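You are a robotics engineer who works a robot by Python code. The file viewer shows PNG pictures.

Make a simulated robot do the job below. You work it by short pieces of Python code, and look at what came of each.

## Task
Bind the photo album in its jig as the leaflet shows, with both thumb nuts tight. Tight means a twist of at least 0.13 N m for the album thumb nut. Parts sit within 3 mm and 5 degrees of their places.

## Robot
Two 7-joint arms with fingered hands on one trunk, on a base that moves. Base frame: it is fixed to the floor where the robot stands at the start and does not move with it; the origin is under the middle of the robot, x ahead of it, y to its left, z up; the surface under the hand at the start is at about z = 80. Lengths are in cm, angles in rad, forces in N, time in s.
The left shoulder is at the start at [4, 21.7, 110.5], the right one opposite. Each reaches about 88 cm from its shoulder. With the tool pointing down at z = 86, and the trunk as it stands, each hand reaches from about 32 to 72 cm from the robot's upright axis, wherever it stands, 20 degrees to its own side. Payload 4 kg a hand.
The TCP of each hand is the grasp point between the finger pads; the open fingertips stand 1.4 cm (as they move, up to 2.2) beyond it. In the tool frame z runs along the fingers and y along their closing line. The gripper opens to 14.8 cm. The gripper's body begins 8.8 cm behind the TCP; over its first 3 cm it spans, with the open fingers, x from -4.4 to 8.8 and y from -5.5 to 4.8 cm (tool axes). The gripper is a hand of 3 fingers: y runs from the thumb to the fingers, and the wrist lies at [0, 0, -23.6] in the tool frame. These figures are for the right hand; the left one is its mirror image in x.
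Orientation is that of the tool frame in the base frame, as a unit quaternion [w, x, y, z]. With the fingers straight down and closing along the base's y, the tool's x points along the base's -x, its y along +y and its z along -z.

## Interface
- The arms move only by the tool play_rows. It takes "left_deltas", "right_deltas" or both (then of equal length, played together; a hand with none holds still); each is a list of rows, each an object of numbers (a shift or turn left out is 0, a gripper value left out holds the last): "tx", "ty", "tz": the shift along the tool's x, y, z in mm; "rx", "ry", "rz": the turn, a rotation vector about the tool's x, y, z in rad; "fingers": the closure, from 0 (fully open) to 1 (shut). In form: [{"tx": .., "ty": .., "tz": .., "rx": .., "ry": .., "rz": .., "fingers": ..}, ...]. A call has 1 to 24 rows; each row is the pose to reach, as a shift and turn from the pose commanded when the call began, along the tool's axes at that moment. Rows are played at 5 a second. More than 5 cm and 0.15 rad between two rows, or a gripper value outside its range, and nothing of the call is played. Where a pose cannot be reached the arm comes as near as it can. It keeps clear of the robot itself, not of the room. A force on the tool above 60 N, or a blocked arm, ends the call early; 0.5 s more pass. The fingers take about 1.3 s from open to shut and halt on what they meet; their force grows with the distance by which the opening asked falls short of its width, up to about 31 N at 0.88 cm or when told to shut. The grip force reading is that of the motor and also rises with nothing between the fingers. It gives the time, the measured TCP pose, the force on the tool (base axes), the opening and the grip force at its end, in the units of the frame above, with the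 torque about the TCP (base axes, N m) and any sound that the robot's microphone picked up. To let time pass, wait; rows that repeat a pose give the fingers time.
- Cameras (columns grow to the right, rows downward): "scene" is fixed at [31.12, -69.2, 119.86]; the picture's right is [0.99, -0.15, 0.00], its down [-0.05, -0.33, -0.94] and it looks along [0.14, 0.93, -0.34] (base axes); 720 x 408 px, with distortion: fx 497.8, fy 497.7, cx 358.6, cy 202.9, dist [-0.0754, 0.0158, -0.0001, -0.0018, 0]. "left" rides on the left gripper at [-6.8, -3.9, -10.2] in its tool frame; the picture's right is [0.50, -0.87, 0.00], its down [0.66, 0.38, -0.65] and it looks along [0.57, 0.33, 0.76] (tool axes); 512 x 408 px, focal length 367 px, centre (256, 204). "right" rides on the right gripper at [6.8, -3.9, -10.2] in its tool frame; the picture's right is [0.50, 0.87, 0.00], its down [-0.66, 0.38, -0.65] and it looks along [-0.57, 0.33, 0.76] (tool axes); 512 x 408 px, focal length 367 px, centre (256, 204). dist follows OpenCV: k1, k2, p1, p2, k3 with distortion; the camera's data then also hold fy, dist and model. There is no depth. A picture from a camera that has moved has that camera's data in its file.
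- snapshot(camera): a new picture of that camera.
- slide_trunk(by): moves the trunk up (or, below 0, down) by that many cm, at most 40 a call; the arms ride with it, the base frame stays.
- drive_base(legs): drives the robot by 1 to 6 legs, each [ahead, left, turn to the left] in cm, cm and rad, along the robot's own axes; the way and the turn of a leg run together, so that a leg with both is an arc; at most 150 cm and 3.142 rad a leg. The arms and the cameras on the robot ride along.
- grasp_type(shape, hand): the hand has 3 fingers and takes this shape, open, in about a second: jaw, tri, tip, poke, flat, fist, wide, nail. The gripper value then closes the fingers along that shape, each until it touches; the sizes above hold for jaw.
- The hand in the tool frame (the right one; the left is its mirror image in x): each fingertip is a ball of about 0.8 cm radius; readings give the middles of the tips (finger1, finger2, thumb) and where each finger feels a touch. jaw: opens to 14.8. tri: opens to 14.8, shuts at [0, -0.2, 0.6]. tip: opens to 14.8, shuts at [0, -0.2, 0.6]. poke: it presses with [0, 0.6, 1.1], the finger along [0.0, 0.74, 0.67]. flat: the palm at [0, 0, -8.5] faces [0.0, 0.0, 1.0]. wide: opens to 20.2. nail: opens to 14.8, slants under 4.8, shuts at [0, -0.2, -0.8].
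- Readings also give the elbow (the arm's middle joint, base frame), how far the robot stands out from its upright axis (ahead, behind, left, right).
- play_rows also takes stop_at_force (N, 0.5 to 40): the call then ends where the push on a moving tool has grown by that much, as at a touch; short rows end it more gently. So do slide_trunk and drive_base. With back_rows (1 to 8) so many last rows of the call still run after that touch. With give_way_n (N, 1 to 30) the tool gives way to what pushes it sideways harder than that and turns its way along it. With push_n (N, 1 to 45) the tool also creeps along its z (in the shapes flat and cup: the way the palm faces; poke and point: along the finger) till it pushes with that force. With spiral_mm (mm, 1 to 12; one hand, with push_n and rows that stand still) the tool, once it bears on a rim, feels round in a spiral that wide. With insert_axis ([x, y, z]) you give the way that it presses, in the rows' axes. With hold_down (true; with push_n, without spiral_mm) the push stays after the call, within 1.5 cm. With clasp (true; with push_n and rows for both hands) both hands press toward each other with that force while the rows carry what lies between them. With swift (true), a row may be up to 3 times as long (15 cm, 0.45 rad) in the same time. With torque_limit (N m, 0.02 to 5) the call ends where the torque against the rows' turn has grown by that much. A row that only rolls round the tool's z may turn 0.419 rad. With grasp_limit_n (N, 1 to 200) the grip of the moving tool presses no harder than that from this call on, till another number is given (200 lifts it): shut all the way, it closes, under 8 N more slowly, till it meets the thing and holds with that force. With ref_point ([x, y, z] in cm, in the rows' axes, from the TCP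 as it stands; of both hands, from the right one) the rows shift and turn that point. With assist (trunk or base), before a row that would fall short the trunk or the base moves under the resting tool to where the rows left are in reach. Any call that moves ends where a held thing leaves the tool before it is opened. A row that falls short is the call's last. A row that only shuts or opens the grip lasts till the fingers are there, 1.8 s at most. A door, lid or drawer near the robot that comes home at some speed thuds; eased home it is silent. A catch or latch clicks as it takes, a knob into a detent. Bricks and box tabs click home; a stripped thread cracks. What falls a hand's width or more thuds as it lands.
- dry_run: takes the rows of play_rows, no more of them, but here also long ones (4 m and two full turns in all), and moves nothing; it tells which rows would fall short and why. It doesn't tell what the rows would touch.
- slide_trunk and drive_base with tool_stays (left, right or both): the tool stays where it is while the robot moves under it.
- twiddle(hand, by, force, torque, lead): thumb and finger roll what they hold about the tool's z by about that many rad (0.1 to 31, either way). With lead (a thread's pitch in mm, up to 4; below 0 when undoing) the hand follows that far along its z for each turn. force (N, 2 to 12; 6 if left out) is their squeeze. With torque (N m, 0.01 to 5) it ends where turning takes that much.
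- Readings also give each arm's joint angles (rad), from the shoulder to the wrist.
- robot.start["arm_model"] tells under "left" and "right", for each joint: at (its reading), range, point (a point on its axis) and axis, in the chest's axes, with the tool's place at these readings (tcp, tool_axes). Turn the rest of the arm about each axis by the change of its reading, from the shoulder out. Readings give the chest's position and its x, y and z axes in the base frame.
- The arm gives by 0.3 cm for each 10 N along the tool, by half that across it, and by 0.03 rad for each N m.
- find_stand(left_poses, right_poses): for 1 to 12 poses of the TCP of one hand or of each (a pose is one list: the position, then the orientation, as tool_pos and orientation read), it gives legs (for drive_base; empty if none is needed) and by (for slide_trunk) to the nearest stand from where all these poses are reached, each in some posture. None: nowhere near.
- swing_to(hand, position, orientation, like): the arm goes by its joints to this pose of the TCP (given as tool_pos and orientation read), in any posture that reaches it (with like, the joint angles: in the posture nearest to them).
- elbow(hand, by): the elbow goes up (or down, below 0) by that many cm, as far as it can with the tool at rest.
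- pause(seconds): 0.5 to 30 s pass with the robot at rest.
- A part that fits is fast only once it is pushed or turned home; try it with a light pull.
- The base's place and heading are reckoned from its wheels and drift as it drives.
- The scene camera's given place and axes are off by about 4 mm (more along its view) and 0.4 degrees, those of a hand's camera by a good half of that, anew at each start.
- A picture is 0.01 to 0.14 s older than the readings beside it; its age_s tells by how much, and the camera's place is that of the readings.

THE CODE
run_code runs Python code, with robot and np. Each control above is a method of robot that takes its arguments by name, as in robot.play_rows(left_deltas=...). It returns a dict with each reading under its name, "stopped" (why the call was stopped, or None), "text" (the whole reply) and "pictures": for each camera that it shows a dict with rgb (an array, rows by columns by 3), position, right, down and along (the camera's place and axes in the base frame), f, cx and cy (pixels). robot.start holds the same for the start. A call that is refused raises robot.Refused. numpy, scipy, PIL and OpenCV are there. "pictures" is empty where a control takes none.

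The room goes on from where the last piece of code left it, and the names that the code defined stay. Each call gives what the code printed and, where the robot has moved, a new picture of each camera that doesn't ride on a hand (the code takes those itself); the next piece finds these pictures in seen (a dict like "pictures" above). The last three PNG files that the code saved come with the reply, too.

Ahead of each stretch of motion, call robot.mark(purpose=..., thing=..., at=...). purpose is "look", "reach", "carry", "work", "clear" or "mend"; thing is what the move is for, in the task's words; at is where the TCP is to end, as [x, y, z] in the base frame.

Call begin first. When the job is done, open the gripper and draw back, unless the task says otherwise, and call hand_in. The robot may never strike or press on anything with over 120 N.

Request:
begin()

```text
The code runs in /workdir/runs/start0.
time_s: 0.0
left_tool_pos: [40.47, 44.08, 111.37]
left_orientation: [-0.001, 0.0, 1.0, -0.001]
left_ft_force: [-0.1, 0.8, -0.3]
left_torque: [-0.01, 0.02, -0.03]
left_width: 14.79
left_finger_force: 0.2
left_shape: jaw
left_fingertips: [[-7.08, 4.14, 0.63], [7.13, 4.07, 0.6], [0.01, -8.16, 0.58]]
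left_joint angles: [1.93, -0.168, 1.22, 1.628, 0.176, 2.512, 2.119]
left_elbow: [37.73, 18.09, 124.49]
right_tool_pos: [38.13, 4.23, 104.53]
right_orientation: [0.0, 0.0, 1.0, 0.0]
right_ft_force: [-0.2, 0.2, -0.8]
right_torque: [-0.04, -0.02, 0.01]
right_width: 14.8
right_finger_force: 0.2
right_shape: jaw
right_fingertips: [[7.12, 4.1, 0.66], [-7.17, 4.05, 0.66], [0.04, -8.25, 0.63]]
right_joint angles: [2.119, 0.14, -1.641, 1.768, -1.595, 1.787, 2.599]
right_elbow: [35.36, -24.03, 129.61]
trunk travel left (down, up): [-27.5, 23.1]
robot x, y, heading: [-0.2, 0.03, -0.005]
stands out: [49.8, 27.6, 50.1, 29.0]
chest position: [0.43, 0.08, 110.47]
chest axes: [[1.0, 0.0, -0.0045], [0.0, 1.0, -0.0009], [0.0045, 0.0009, 1.0]]
at 0 s; pictures: scene
```

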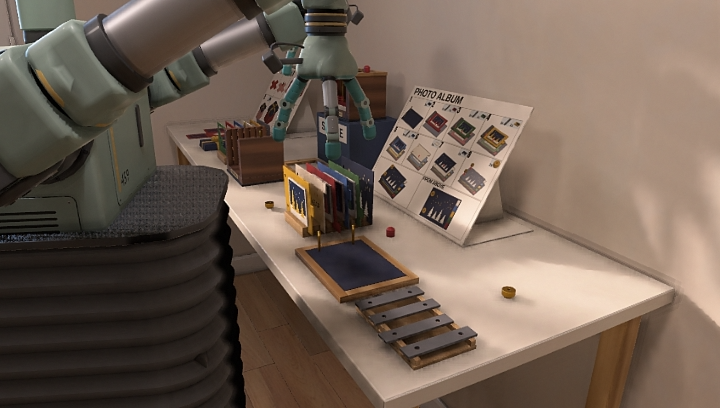

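```python
from PIL import Image
import json
def snap(cam,name=None,scale=1):
    r=robot.snapshot(camera=cam)
    p=r['pictures'][cam]
    im=Image.fromarray(p['rgb'])
    if scale!=1: im=im.resize((int(im.width*scale),int(im.height*scale)),Image.LANCZOS)
    im.save(name or cam+'.png')
    return p
ps=snap('scene',scale=2)
pl=snap('left',scale=2)
pr=snap('right',scale=2)
for p in (ps,pl,pr):
    print({k:v for k,v in p.items() if k!='rgb'})
print(robot.start.keys())
print(robot.start['arm_model'])
```

```text
{'position': array([ 31.12, -69.2 , 119.86]), 'right': array([ 0.9883, -0.1526,  0.    ]), 'down': array([-0.0513, -0.3325, -0.9417]), 'along': array([ 0.1437,  0.9307, -0.3364]), 'f': 497.8, 'cx': 358.6, 'cy': 202.9, 'fy': 497.7, 'dist': array([-0.0754,  0.0158, -0.0001, -0.0018,  0.    ]), 'model': 'radial', 'age_s': 0.021}
{'position': array([ 47.33,  40.12, 121.72]), 'right': array([-0.501 , -0.8654,  0.0019]), 'down': array([-0.6545,  0.3804,  0.6535]), 'along': array([-0.5662,  0.3262, -0.7569]), 'f': 366.8, 'cx': 256.0, 'cy': 204.0, 'age_s': 0.052}
{'position': array([3.131e+01, 5.000e-02, 1.149e+02]), 'right': array([-0.4997,  0.8662, -0.0014]), 'down': array([0.6556, 0.3792, 0.6531]), 'along': array([ 0.5662,  0.3254, -0.7573]), 'f': 366.8, 'cx': 256.0, 'cy': 204.0, 'age_s': 0.034}
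dict_keys(['stopped', 'text', 'time_s', 'left_tool_pos', 'left_orientation', 'left_ft_force', 'left_torque', 'left_width', 'left_finger_force', 'left_shape', 'left_fingertips', 'left_joint angles', 'left_elbow', 'right_tool_pos', 'right_orientation', 'right_ft_force', 'right_torque', 'right_width', 'right_finger_force', 'right_shape', 'right_fingertips', 'right_joint angles', 'right_elbow', 'trunk travel left (down, up)', 'robot x, y, heading', 'stands out', 'chest position', 'chest axes', 'pictures', 'arm_model'])
{'left': {'at': [1.92946, -0.16668, 1.22016, 1.62909, 0.17715, 2.5117, 2.119], 'range': [[-1.15192, 2.96706], [-0.40143, 2.56563], [-2.56563, 2.56563], [0.03491, 2.51327], [-2.86234, 2.86234], [-2.86234, 2.86234], [-3.00197, 3.00197]], 'point': [[3.5, 14.54, 0.11], [3.5, 21.56, 0.12], [13.6, 19.74, 3.95], [37.24, 18.27, 14.04], [39.74, 26.23, 18.33], [39.17, 43.87, 25.06], [39.22, 43.88, 19.56]], 'axis': [[0.0, -1.0, -0.0009], [-0.3553, -0.0008, 0.9348], [-0.9218, 0.1662, -0.3502], [-0.3869, -0.3395, 0.8573], [0.0301, -0.9339, -0.3563], [-0.4553, -0.7394, 0.4959], [-0.0081, -0.0008, 1.0]], 'slides': [False, False, False, False, False, False, False], 'tcp': [39.36, 43.89, 1.49], 'tool_axes': [[-1.0, 0.0, -0.0081], [0.0, 1.0, 0.0008], [0.0081, 0.0008, -1.0]]}, 'right': {'at': [2.119, 0.13998, -1.64078, 1.76802, -1.59541, 1.78792, 2.59845], 'range': [[-1.15192, 2.96706], [-0.40143, 2.56563], [-2.56563, 2.56563], [0.03491, 2.51327], [-2.86234, 2.86234], [-2.86234, 2.86234], [-3.00197, 3.00197]], 'point': [[3.5, -14.74, 0.09], [3.5, -21.75, 0.08], [12.73, -23.29, 5.77], [34.75, -23.9, 19.11], [37.21, -14.87, 19.87], [36.96, 3.94, 18.21], [37.01, 3.95, 12.71]], 'axis': [[0.0, -1.0, -0.0009], [0.525, 0.0008, -0.8511], [0.8428, -0.1399, 0.5197], [-0.5154, 0.0685, 0.8542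], [-0.013, 0.9961, -0.0877], [-0.7372, 0.448, -0.5058], [0.0082, 0.001, -1.0]], 'slides': [False, False, False, False, False, False, False], 'tcp': [37.15, 3.97, -5.36], 'tool_axes': [[-1.0, -0.0001, -0.0082], [-0.0001, 1.0, 0.001], [0.0082, 0.001, -1.0]]}}
at 0 s; pictures: scene.png, left.png, right.png
```

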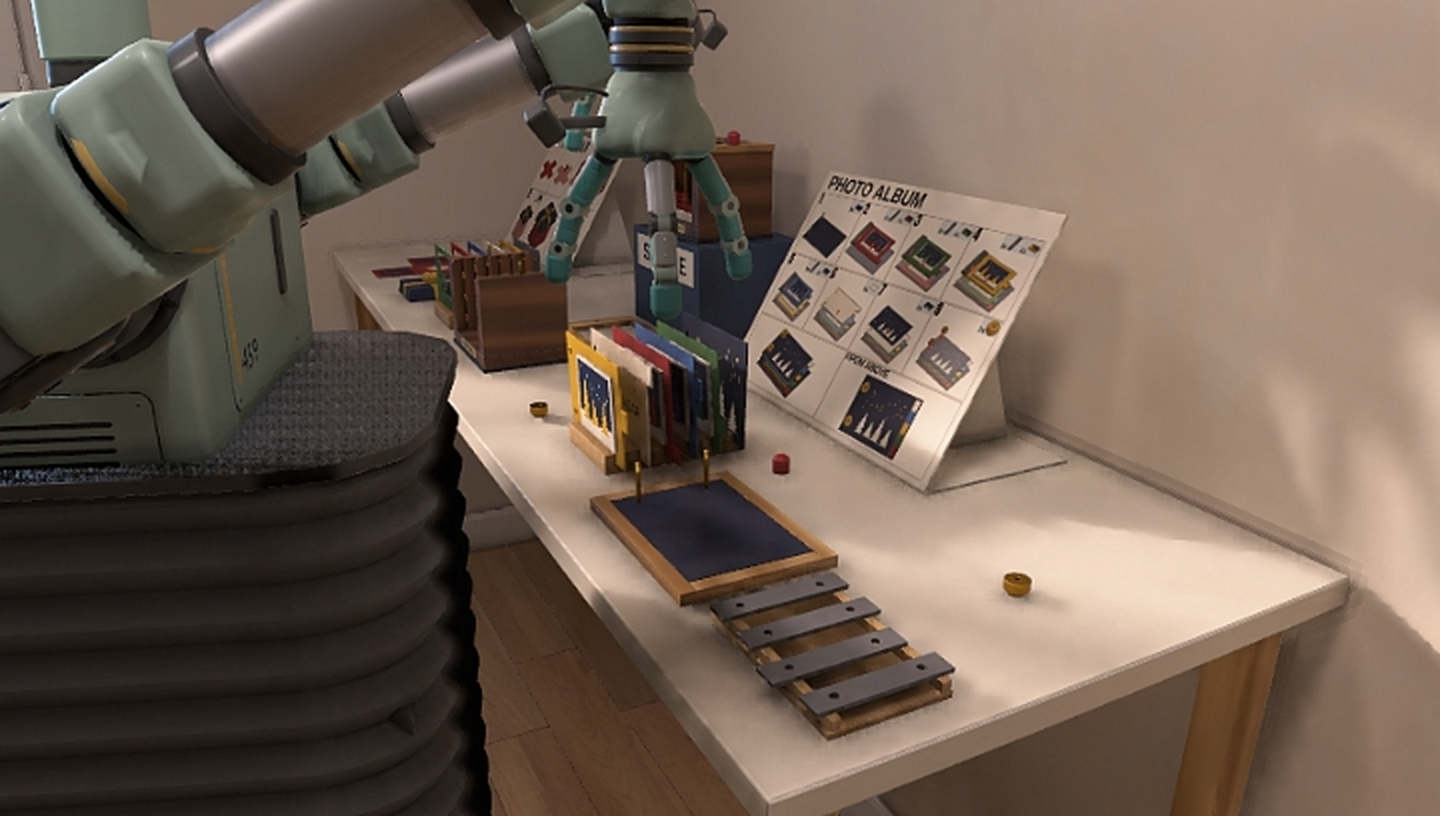

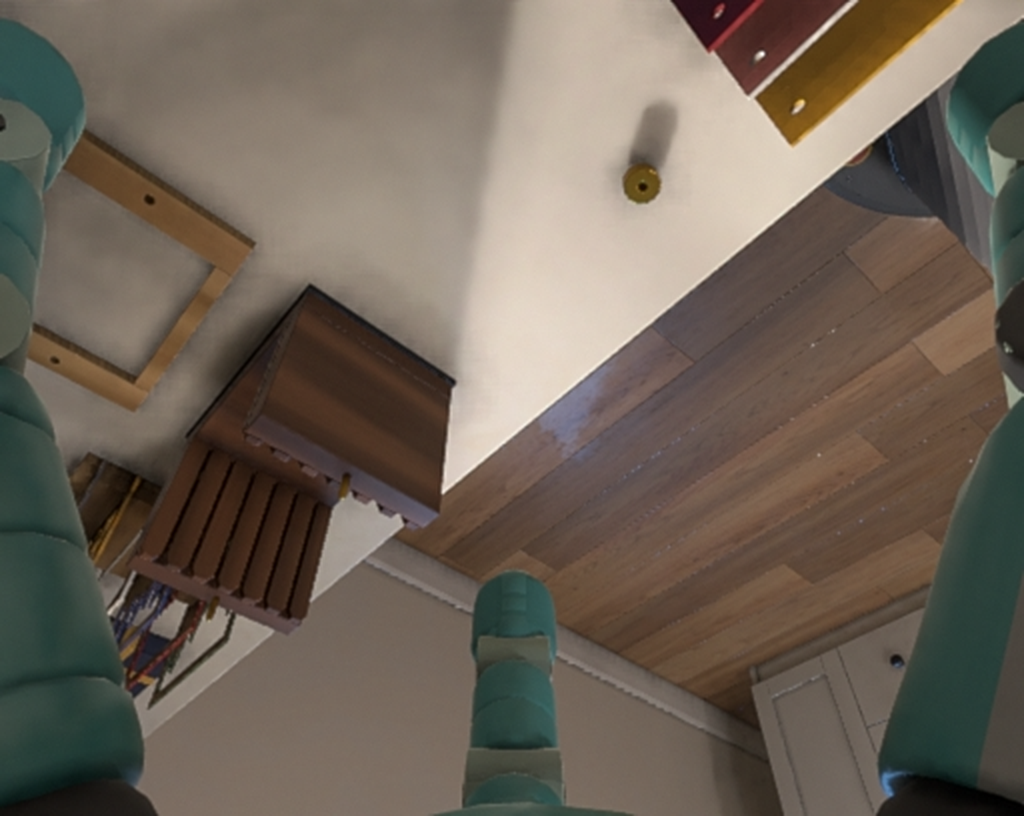

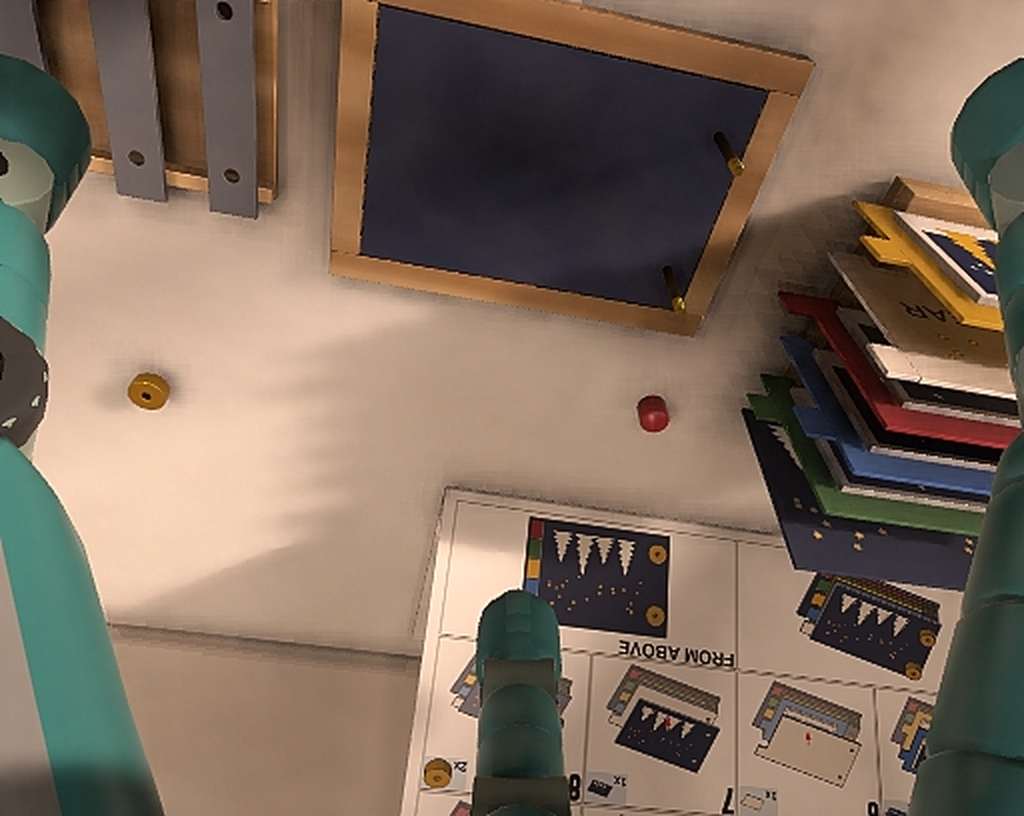

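```python
import cv2
def crop(p,box,scale,name,rot=0):
    im=Image.fromarray(p['rgb']).crop(box)
    im=im.resize((int(im.width*scale),int(im.height*scale)),Image.BICUBIC)
    if rot: im=im.rotate(rot,expand=True)
    im.save(name)
# average several scene frames
def avg(cam,n=8):
    acc=[];p=None
    for i in range(n):
        p=robot.snapshot(camera=cam)['pictures'][cam]
        acc.append(p['rgb'].astype(float))
    p=dict(p); p['rgb']=np.clip(np.mean(acc,0),0,255).astype(np.uint8); return p
ps=avg('scene'); pr=avg('right'); pl=avg('left')
crop(ps,(360,75,545,255),6,'a.png')
crop(ps,(255,140,430,310),6,'b.png')
crop(pr,(190,230,480,408),4.5,'c.png',180)
```

```text
at 0 s; pictures: a.png, b.png, c.png
```

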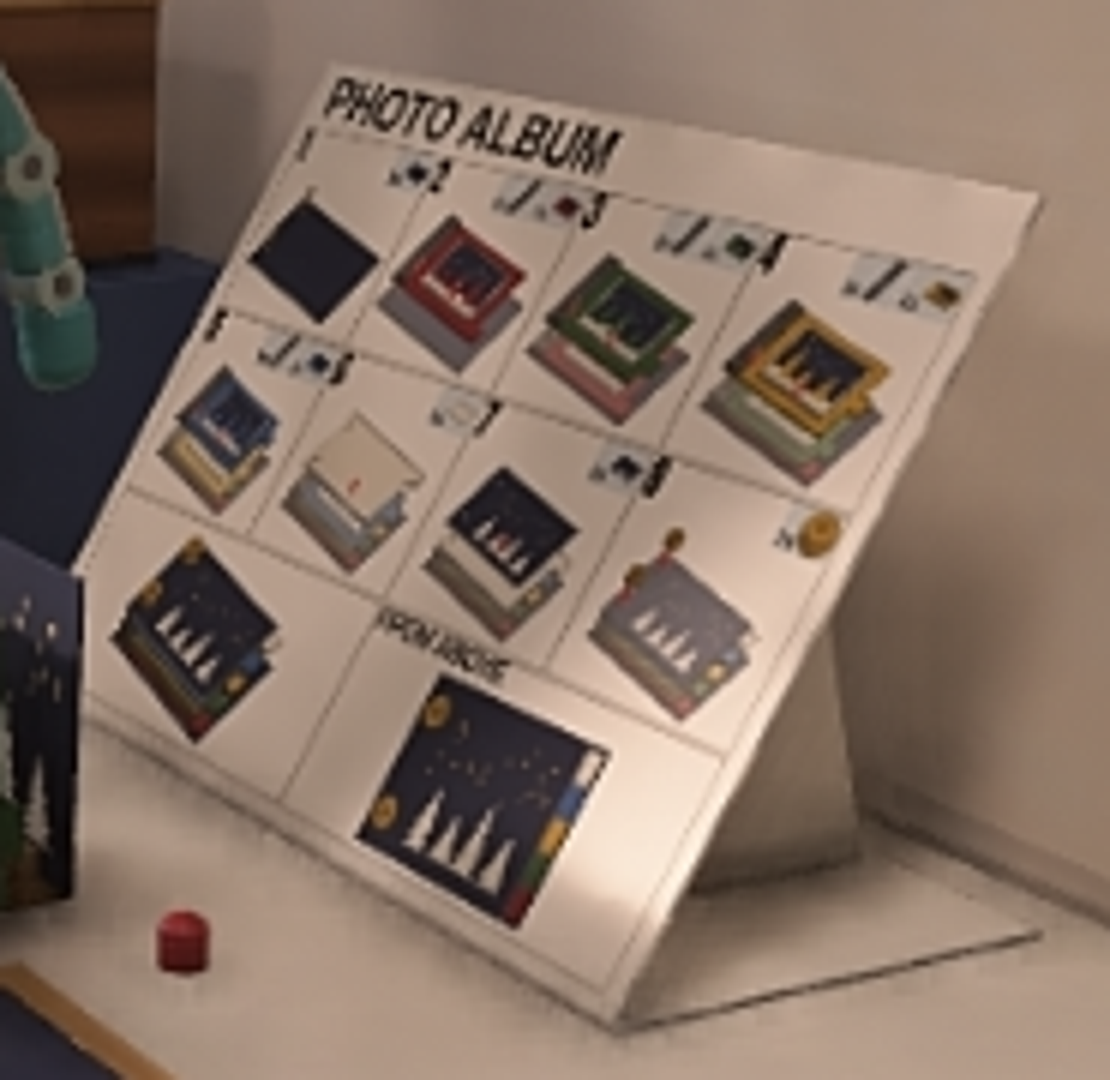

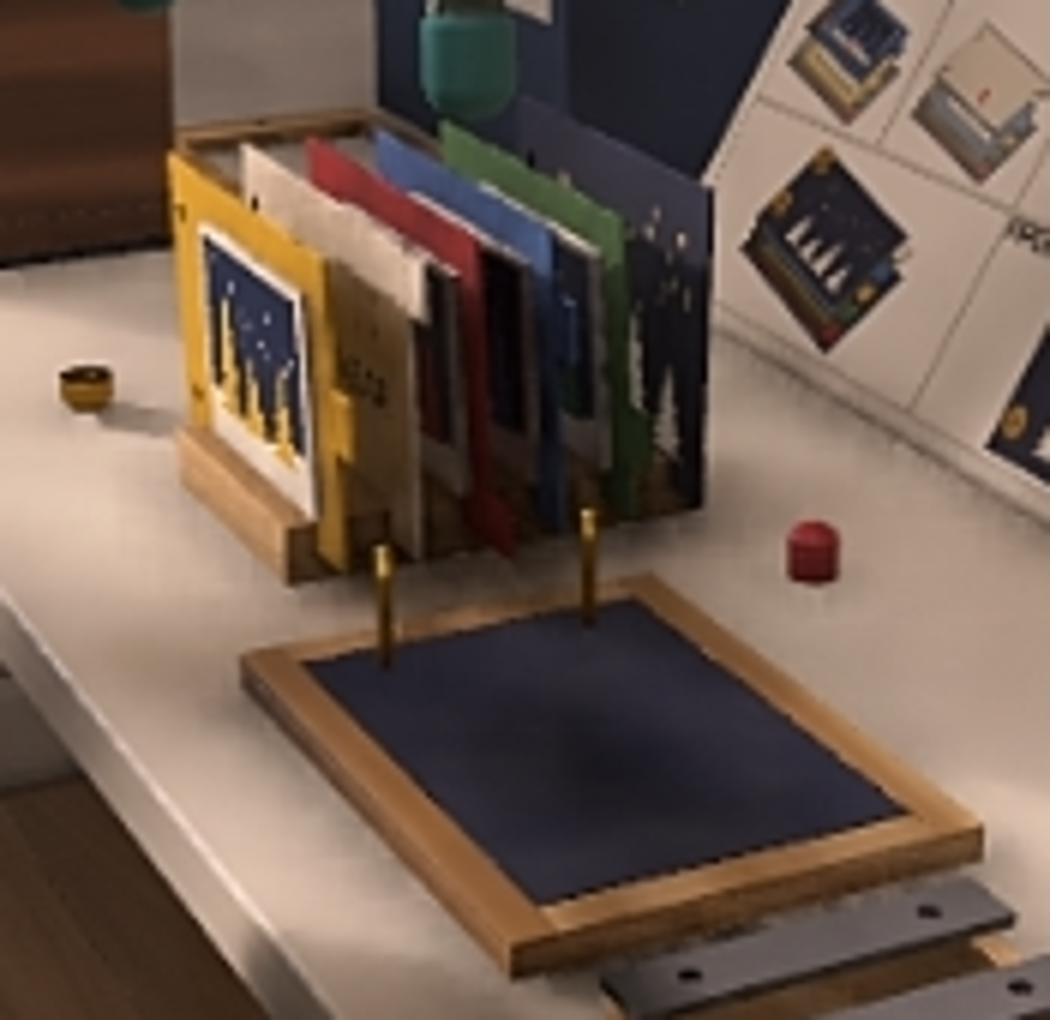

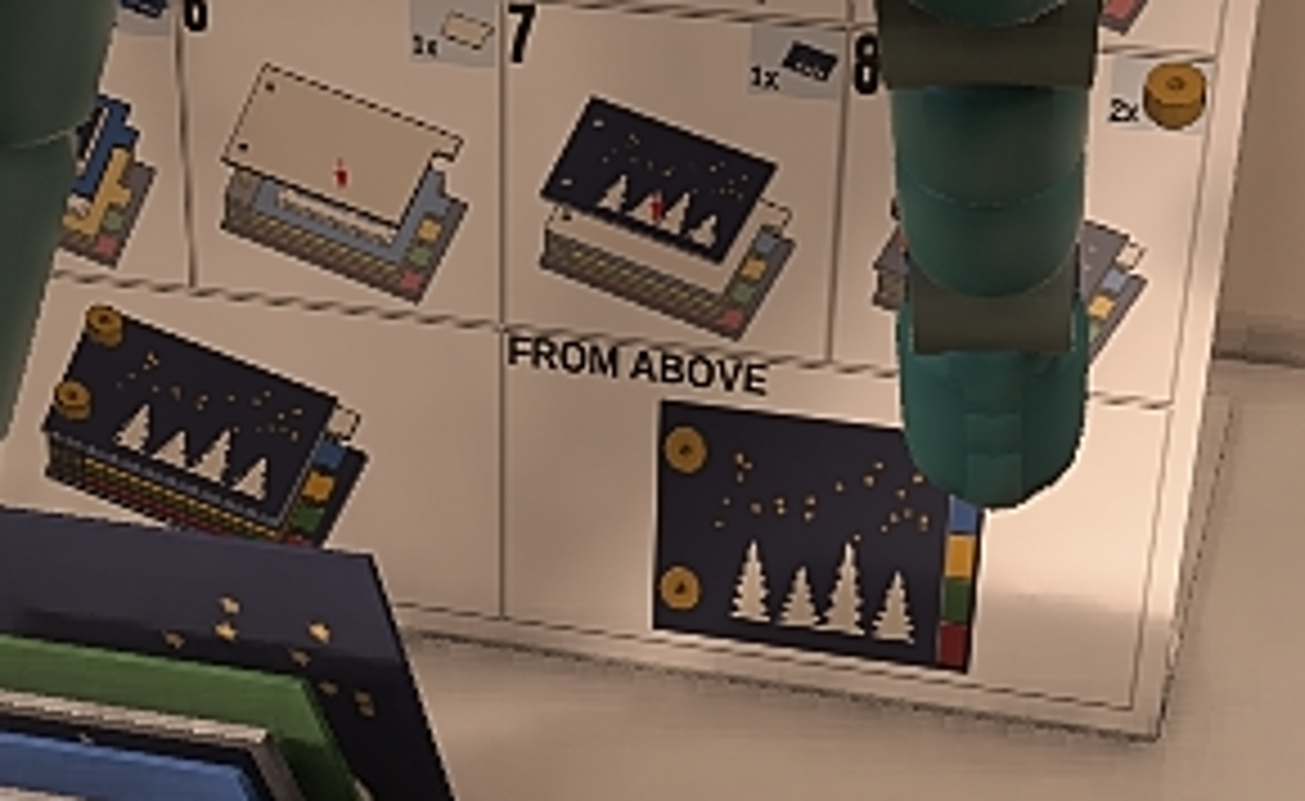

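```python
def Rcam(p): 
    R=np.array([p['right'],p['down'],p['along']],float)
    u,s,vt=np.linalg.svd(R); return u@vt
def Kd(p):
    K=np.array([[p['f'],0,p['cx']],[0,p.get('fy',p['f']),p['cy']],[0,0,1]],float)
    return K,np.array(p.get('dist',np.zeros(5)),float)
def proj(p,X):
    X=np.atleast_2d(np.array(X,float)); K,d=Kd(p)
    Xc=(X-np.array(p['position']))@Rcam(p).T
    uv,_=cv2.projectPoints(Xc,np.zeros(3),np.zeros(3),K,d)
    return uv.reshape(-1,2)
def ray(p,uv):
    K,d=Kd(p)
    n=cv2.undistortPoints(np.array([[uv]],float),K,d).reshape(2)
    v=Rcam(p).T@np.array([n[0],n[1],1.]); return v/np.linalg.norm(v)
def onz(p,uv,z):
    v=ray(p,uv); o=np.array(p['position']); return o+v*(z-o[2])/v[2]
def tri(*obs):
    A=np.zeros((3,3));b=np.zeros(3)
    for p,uv in obs:
        v=ray(p,uv);M=np.eye(3)-np.outer(v,v);A+=M;b+=M@np.array(p['position'])
    X=np.linalg.solve(A,b)
    return X,[np.round(proj(p,X)[0]-np.array(uv),1) for p,uv in obs]
from PIL import ImageDraw
def gcrop(p,box,scale,name,step=10,pts=None,gamma=1.0,lines=None):
    a=p['rgb']
    if gamma!=1: a=(255*(a/255.)**gamma).astype(np.uint8)
    im=Image.fromarray(a).crop(box)
    im=im.resize((int(im.width*scale),int(im.height*scale)),Image.BICUBIC)
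    d=ImageDraw.Draw(im)
    f=lambda u,v:((u-box[0]+.5)*scale,(v-box[1]+.5)*scale)
    for u in range((box[0]//step+1)*step,box[2],step):
        x,_=f(u,0); d.line([(x,0),(x,8)],fill=(0,255,255)); d.text((x+2,8),str(u),fill=(0,255,255))
    for v in range((box[1]//step+1)*step,box[3],step):
        _,y=f(0,v); d.line([(0,y),(8,y)],fill=(0,255,255)); d.text((10,y-5),str(v),fill=(0,255,255))
    if pts is not None:
        for u,v in pts:
            x,y=f(u,v); d.line([(x-5,y),(x+5,y)],fill=(0,255,0)); d.line([(x,y-5),(x,y+5)],fill=(0,255,0))
    if lines is not None:
        for L in lines:
            d.line([f(u,v) for u,v in L],fill=(0,255,0))
    im.save(name); return im
np.set_printoptions(precision=2,suppress=True,linewidth=150)
ps0,pr0,pl0=ps,pr,pl
gcrop(ps,(280,210,490,380),6,'a.png',gamma=.8)
gcrop(pr,(320,0,512,300),4,'b.png',gamma=.8)
gcrop(pr,(0,0,260,220),5,'c.png',gamma=.8)
```

```text
at 0 s; pictures: a.png, b.png, c.png
```

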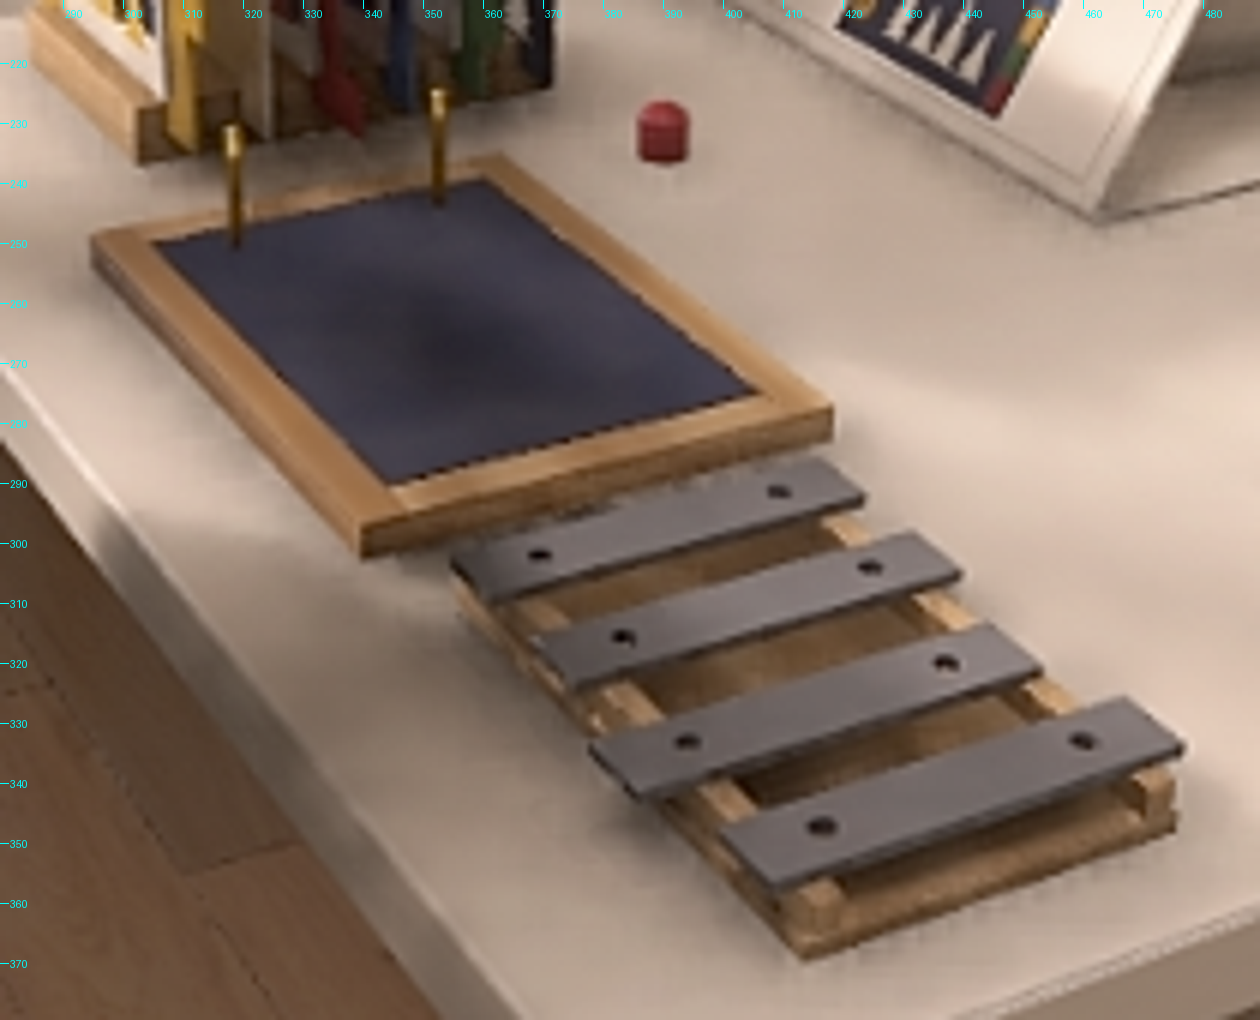

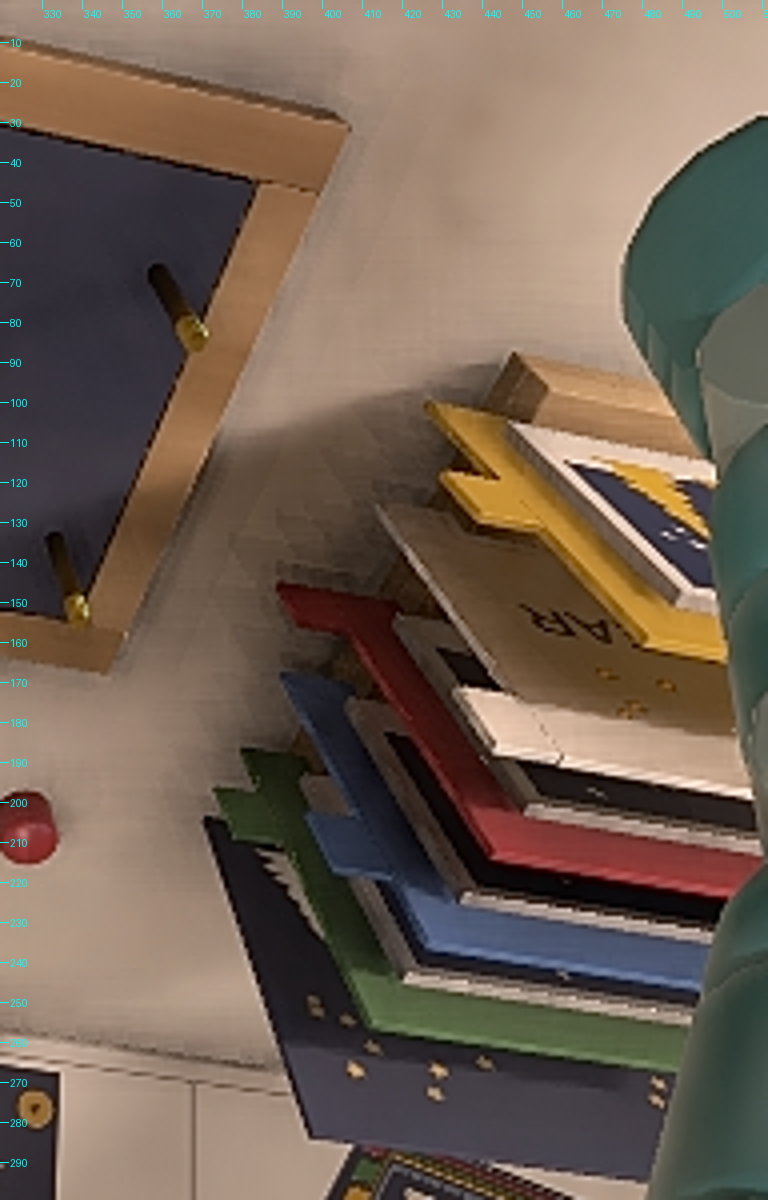

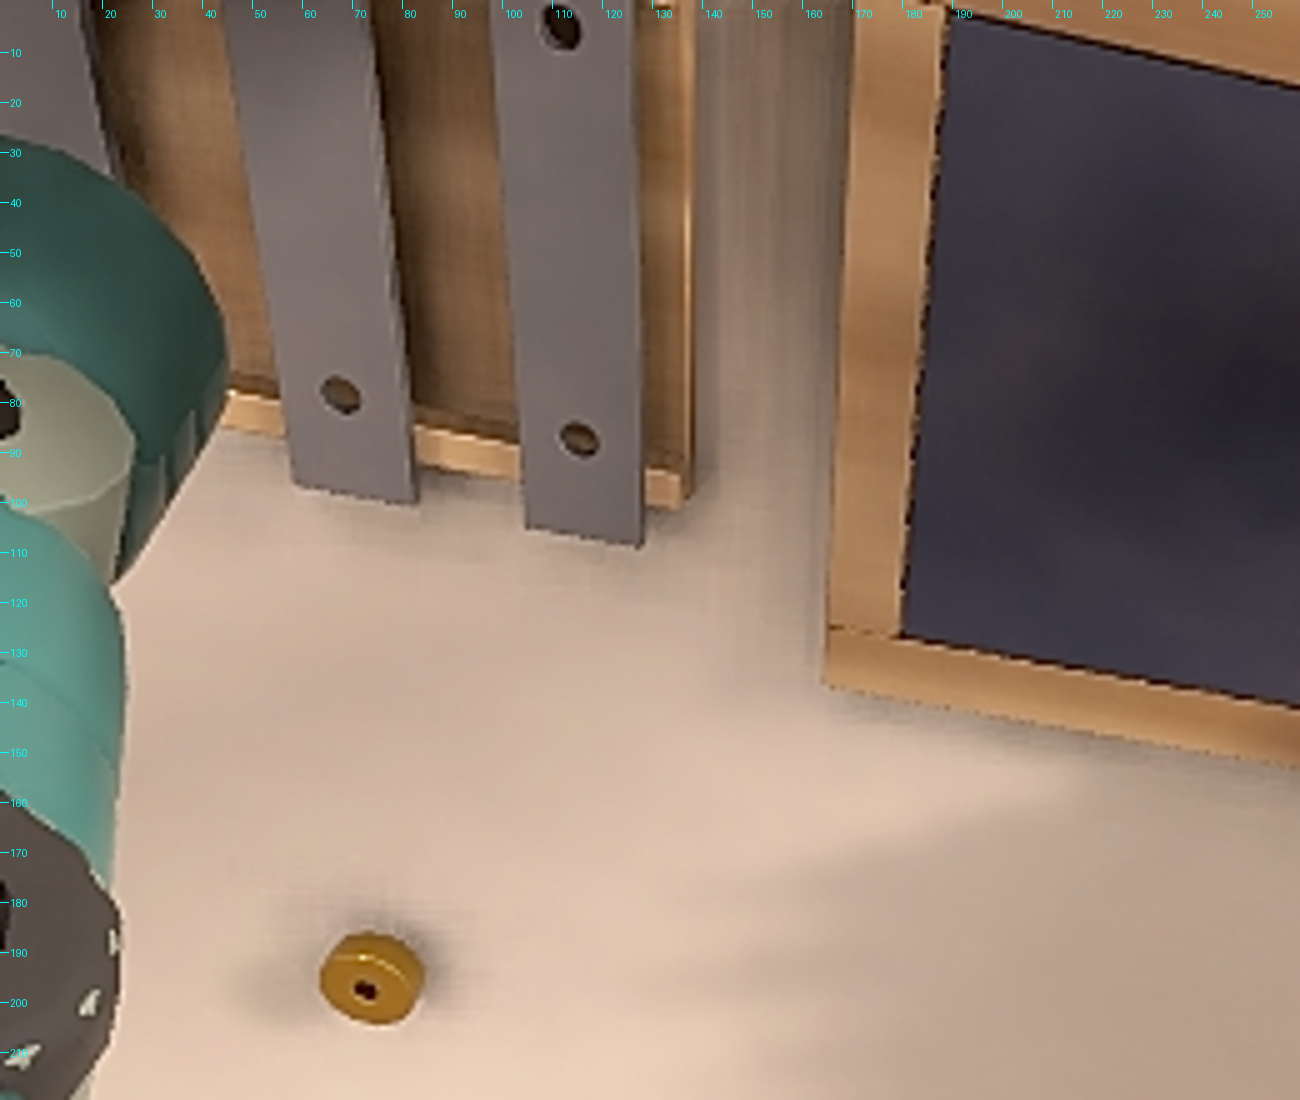

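```python
C={'Ab':((318.8,250.7),(359.3,67.5)),'At':((318.2,230.7),(368.5,84)),'Bb':((352.7,243.7),(333.3,134.5)),'Bt':((352.5,224.5),(339,152.5)),
'oNL':((294.7,248.8),(407.3,31.3)),'oFL':((362.7,235),(346.3,168)),'oFR':((418.3,277.2),(164.3,136.7)),
'iNL':((304.7,249.8),(384,45)),'iFL':((360.2,239.2),(340.5,155)),'iFR':((406.5,275.2),(179.5,126.3)),'iNR':((344.3,290.7),(188.9,1.9)),
's1n':((369.5,301.8),(111.7,4.5)),'s1f':((409.3,291.3),(115.5,87.1)),'s2f':((424.5,304),(67.7,78.5)),'nut1':((508.5,288.7),(72.5,197.5))}
for k,(a,b) in C.items():
    print(k,*tri((ps,a),(pr,b)))
gcrop(ps,(255,140,395,250),9,'a.png',gamma=.7)
gcrop(ps,(480,270,540,310),12,'b.png',gamma=.8)
gcrop(pl,(290,0,512,130),6,'c.png',gamma=.8)
```

```text
Ab [37.06 14.66 80.65] [array([ 2.4, -0.6]), array([ 2.9, -4.6])]
At [37.03 14.5  84.73] [array([ 2.3, -0.6]), array([ 3.1, -4.8])]
Bb [43.77 16.82 80.77] [array([ 2.6, -1.2]), array([ 2.5, -4.8])]
Bt [43.6  16.5  84.83] [array([ 2.2, -1.1]), array([ 2.2, -4.3])]
oNL [32.6  16.31 80.51] [array([ 2. , -0.2]), array([ 3., -4.])]
oFL [46.35 20.65 80.84] [array([ 2.7, -1.4]), array([ 2.4, -4.9])]
oFR [52.55  1.51 81.09] [array([ 3.2, -2.2]), array([ 2.2, -5.8])]
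iNL [34.45 15.25 80.69] [array([ 2.1, -0.4]), array([ 2.9, -4.2])]
iFL [45.54 19.2  80.55] [array([ 2.3, -1.2]), array([ 2.1, -4.2])]
iFR [50.73  2.43 81.06] [array([ 2.9, -1.9]), array([ 2. , -5.3])]
iNR [39.82 -1.23 80.98] [array([ 2.9, -1. ]), array([ 2.3, -5.9])]
s1n [42.87 -6.52 81.87] [array([ 3. , -1.3]), array([ 1.9, -6. ])]
s1f [49.46 -4.29 81.89] [array([ 3. , -1.9]), array([ 2. , -5.6])]
s2f [50.76 -8.28 81.95] [array([ 3.3, -2.2]), array([ 2.1, -6.1])]
nut1 [65.43 -4.92 81.42] [array([ 2.9, -3. ]), array([ 1.9, -5.2])]
at 0 s; pictures: a.png, b.png, c.png
```

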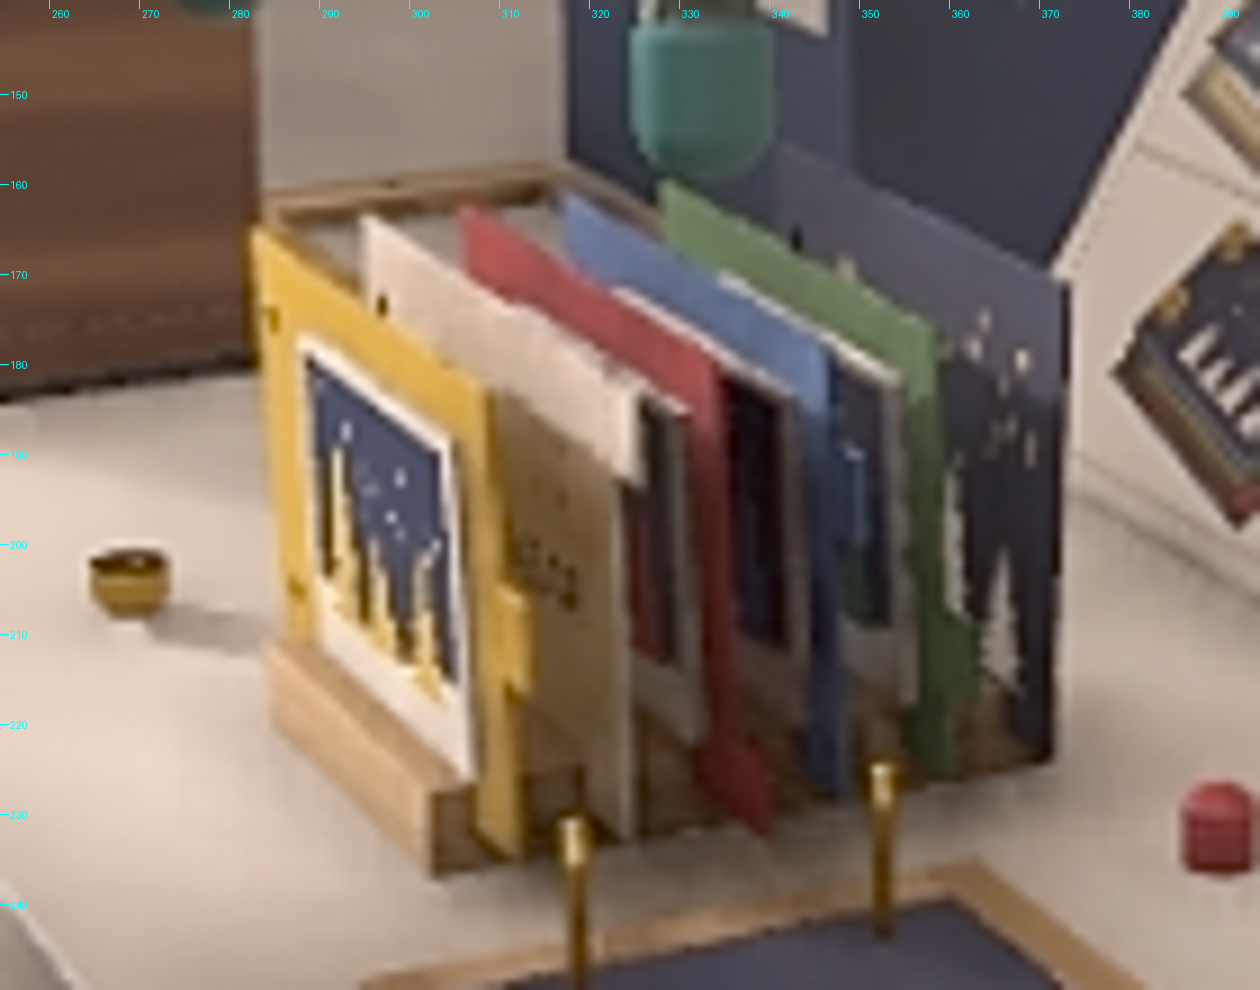

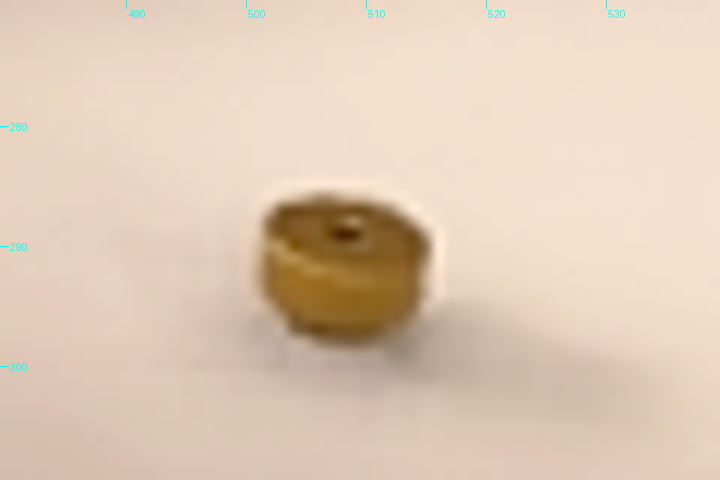

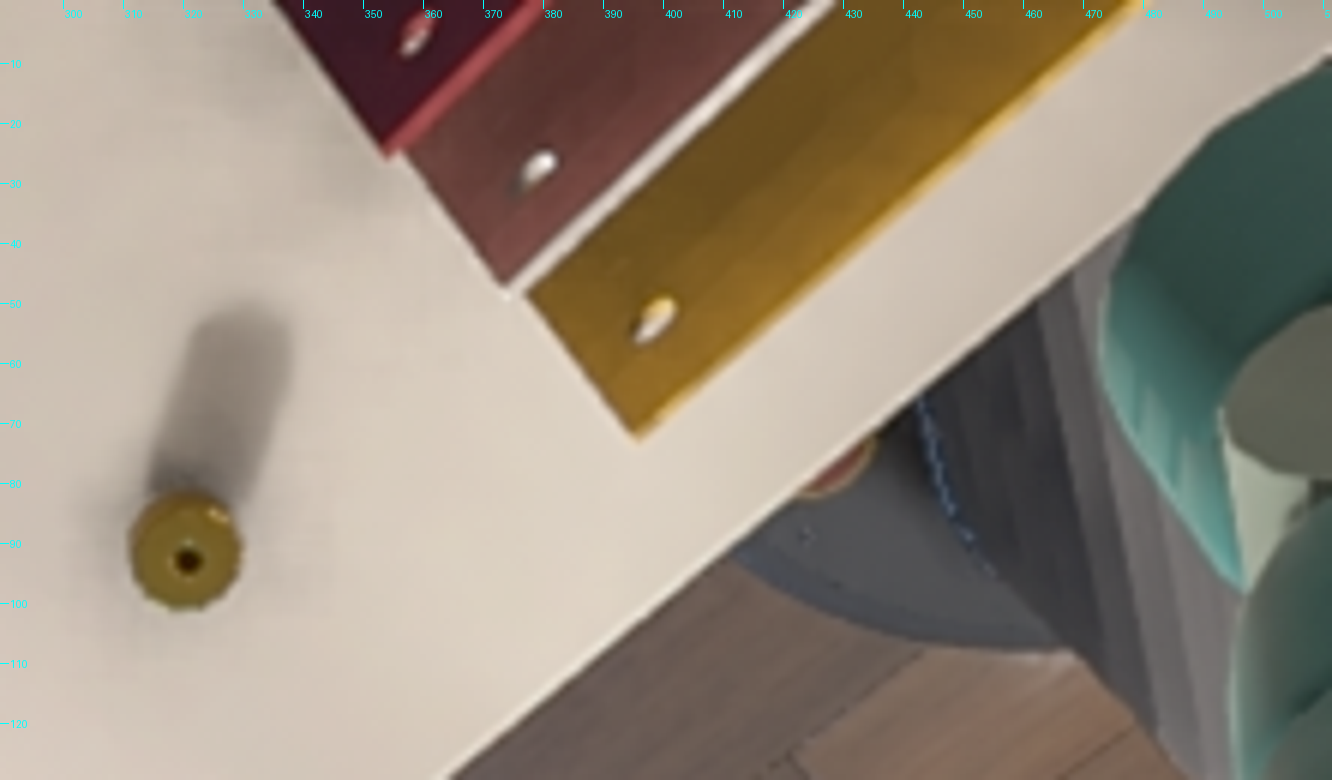

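```python
C2={'yTR':((308.6,182.6),(480.3,161)),'yBR':((312.3,234.8),(426.5,100.3)),'cTT':((325,183),(442.8,188.3)),'rTR':((334.3,179.7),(443,214.5)),'bTR':((346.4,177.8),(426.5,237)),'gTR':((358,175.6),(412.5,257)),'kTR':((373.2,171),(397,283.8)),'kBR':((371.2,224),(370.5,204)),
'leafBR':((462.5,246),(222.5,243.5)),'cap':((389.5,228),(326.5,208.5))}
for k,(a,b) in C2.items():
    print(k,*tri((ps,a),(pr,b)))
C3={'yTL':((282.7,164.6),(395.8,73)),'cTL':((294.7,163.4),(373.8,48.8)),'rTL':((305.7,162.3),(354,26.2)),'yH':((284.8,175),(398.7,52.8)),'nut2':((269.7,201.8),(320.8,92.8))}
for k,(a,b) in C3.items():
    print(k,*tri((ps,a),(pl,b)))
for uv in [(385,402),(674,289),(229,207),(167,125),(533,231),(505,211),(367,199)]:
    print(uv,onz(ps,uv,80))
# rectified leaflet
def rect(p,quad,w,h,name):
    K,d=Kd(p)
    und=cv2.undistortPoints(np.array([quad],float),K,d).reshape(-1,2)
    H=cv2.getPerspectiveTransform(np.float32([[0,0],[w,0],[w,h],[0,h]]),np.float32(und))
    g=np.stack(np.meshgrid(np.arange(w),np.arange(h)),-1).reshape(-1,2)
    q=np.c_[g,np.ones(len(g))]@H.T; q/=q[:,2:]
    uv,_=cv2.projectPoints(q,np.zeros(3),np.zeros(3),K,d); uv=uv.reshape(h,w,2).astype(np.float32)
    im=cv2.remap(p['rgb'],uv[...,0],uv[...,1],cv2.INTER_CUBIC)
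    Image.fromarray((255*(im/255.)**.75).astype(np.uint8)).save(name)
psA=avg('scene',30)
rect(psA,[(415,85.3),(533.5,107),(462.5,246.5),(364,186)],1400,1000,'a.png')
```

```text
yTR [36.01 22.73 91.43] [array([ 2.3, -0.7]), array([ 4.1, -5.1])]
yBR [36.34 22.69 80.45] [array([ 2. , -0.4]), array([ 2.7, -3.6])]
cTT [39.2  22.22 91.45] [array([ 2.6, -1.2]), array([ 3.8, -6. ])]
rTR [41.22 24.53 91.36] [array([ 2.4, -1.3]), array([ 3.2, -5.7])]
bTR [43.74 25.12 91.55] [array([ 2.5, -1.7]), array([ 2.9, -6.2])]
gTR [46.15 25.71 91.78] [array([ 2.4, -2. ]), array([ 2.4, -6.3])]
kTR [49.35 26.54 92.42] [array([ 2.2, -2.2]), array([ 1.8, -6.3])]
kBR [49.15 26.71 80.64] [array([ 2.5, -1.6]), array([ 2.2, -4.7])]
leafBR [64.84 14.31 80.2 ] [array([ 2.4, -2.5]), array([ 1.5, -4.8])]
cap [51.98 21.95 81.49] [array([ 2.2, -1.6]), array([ 1.7, -4.2])]
yTL [31.01 35.87 91.43] [array([1.1, 0.5]), array([0.8, 3.1])]
cTL [33.7  36.83 91.32] [array([1.5, 0.6]), array([1.2, 4.4])]
rTL [36.12 37.62 91.28] [array([1.4, 0.5]), array([1.2, 4.4])]
yH [31.43 34.86 89.34] [array([1.5, 0.6]), array([1. , 4.1])]
nut2 [27.49 42.64 80.74] [array([0.9, 0.4]), array([0.6, 2. ])]
(385, 402) [ 40.91 -25.46  80.  ]
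(674, 289) [92.95 -8.36 80.  ]
(229, 207) [17.81 42.87 80.  ]
(167, 125) [-18.37 152.64  80.  ]
(533, 231) [81.28 18.42 80.  ]
(505, 211) [80.5  30.49 80.  ]
(367, 199) [50.6  43.55 80.  ]
at 0 s; pictures: a.png
```

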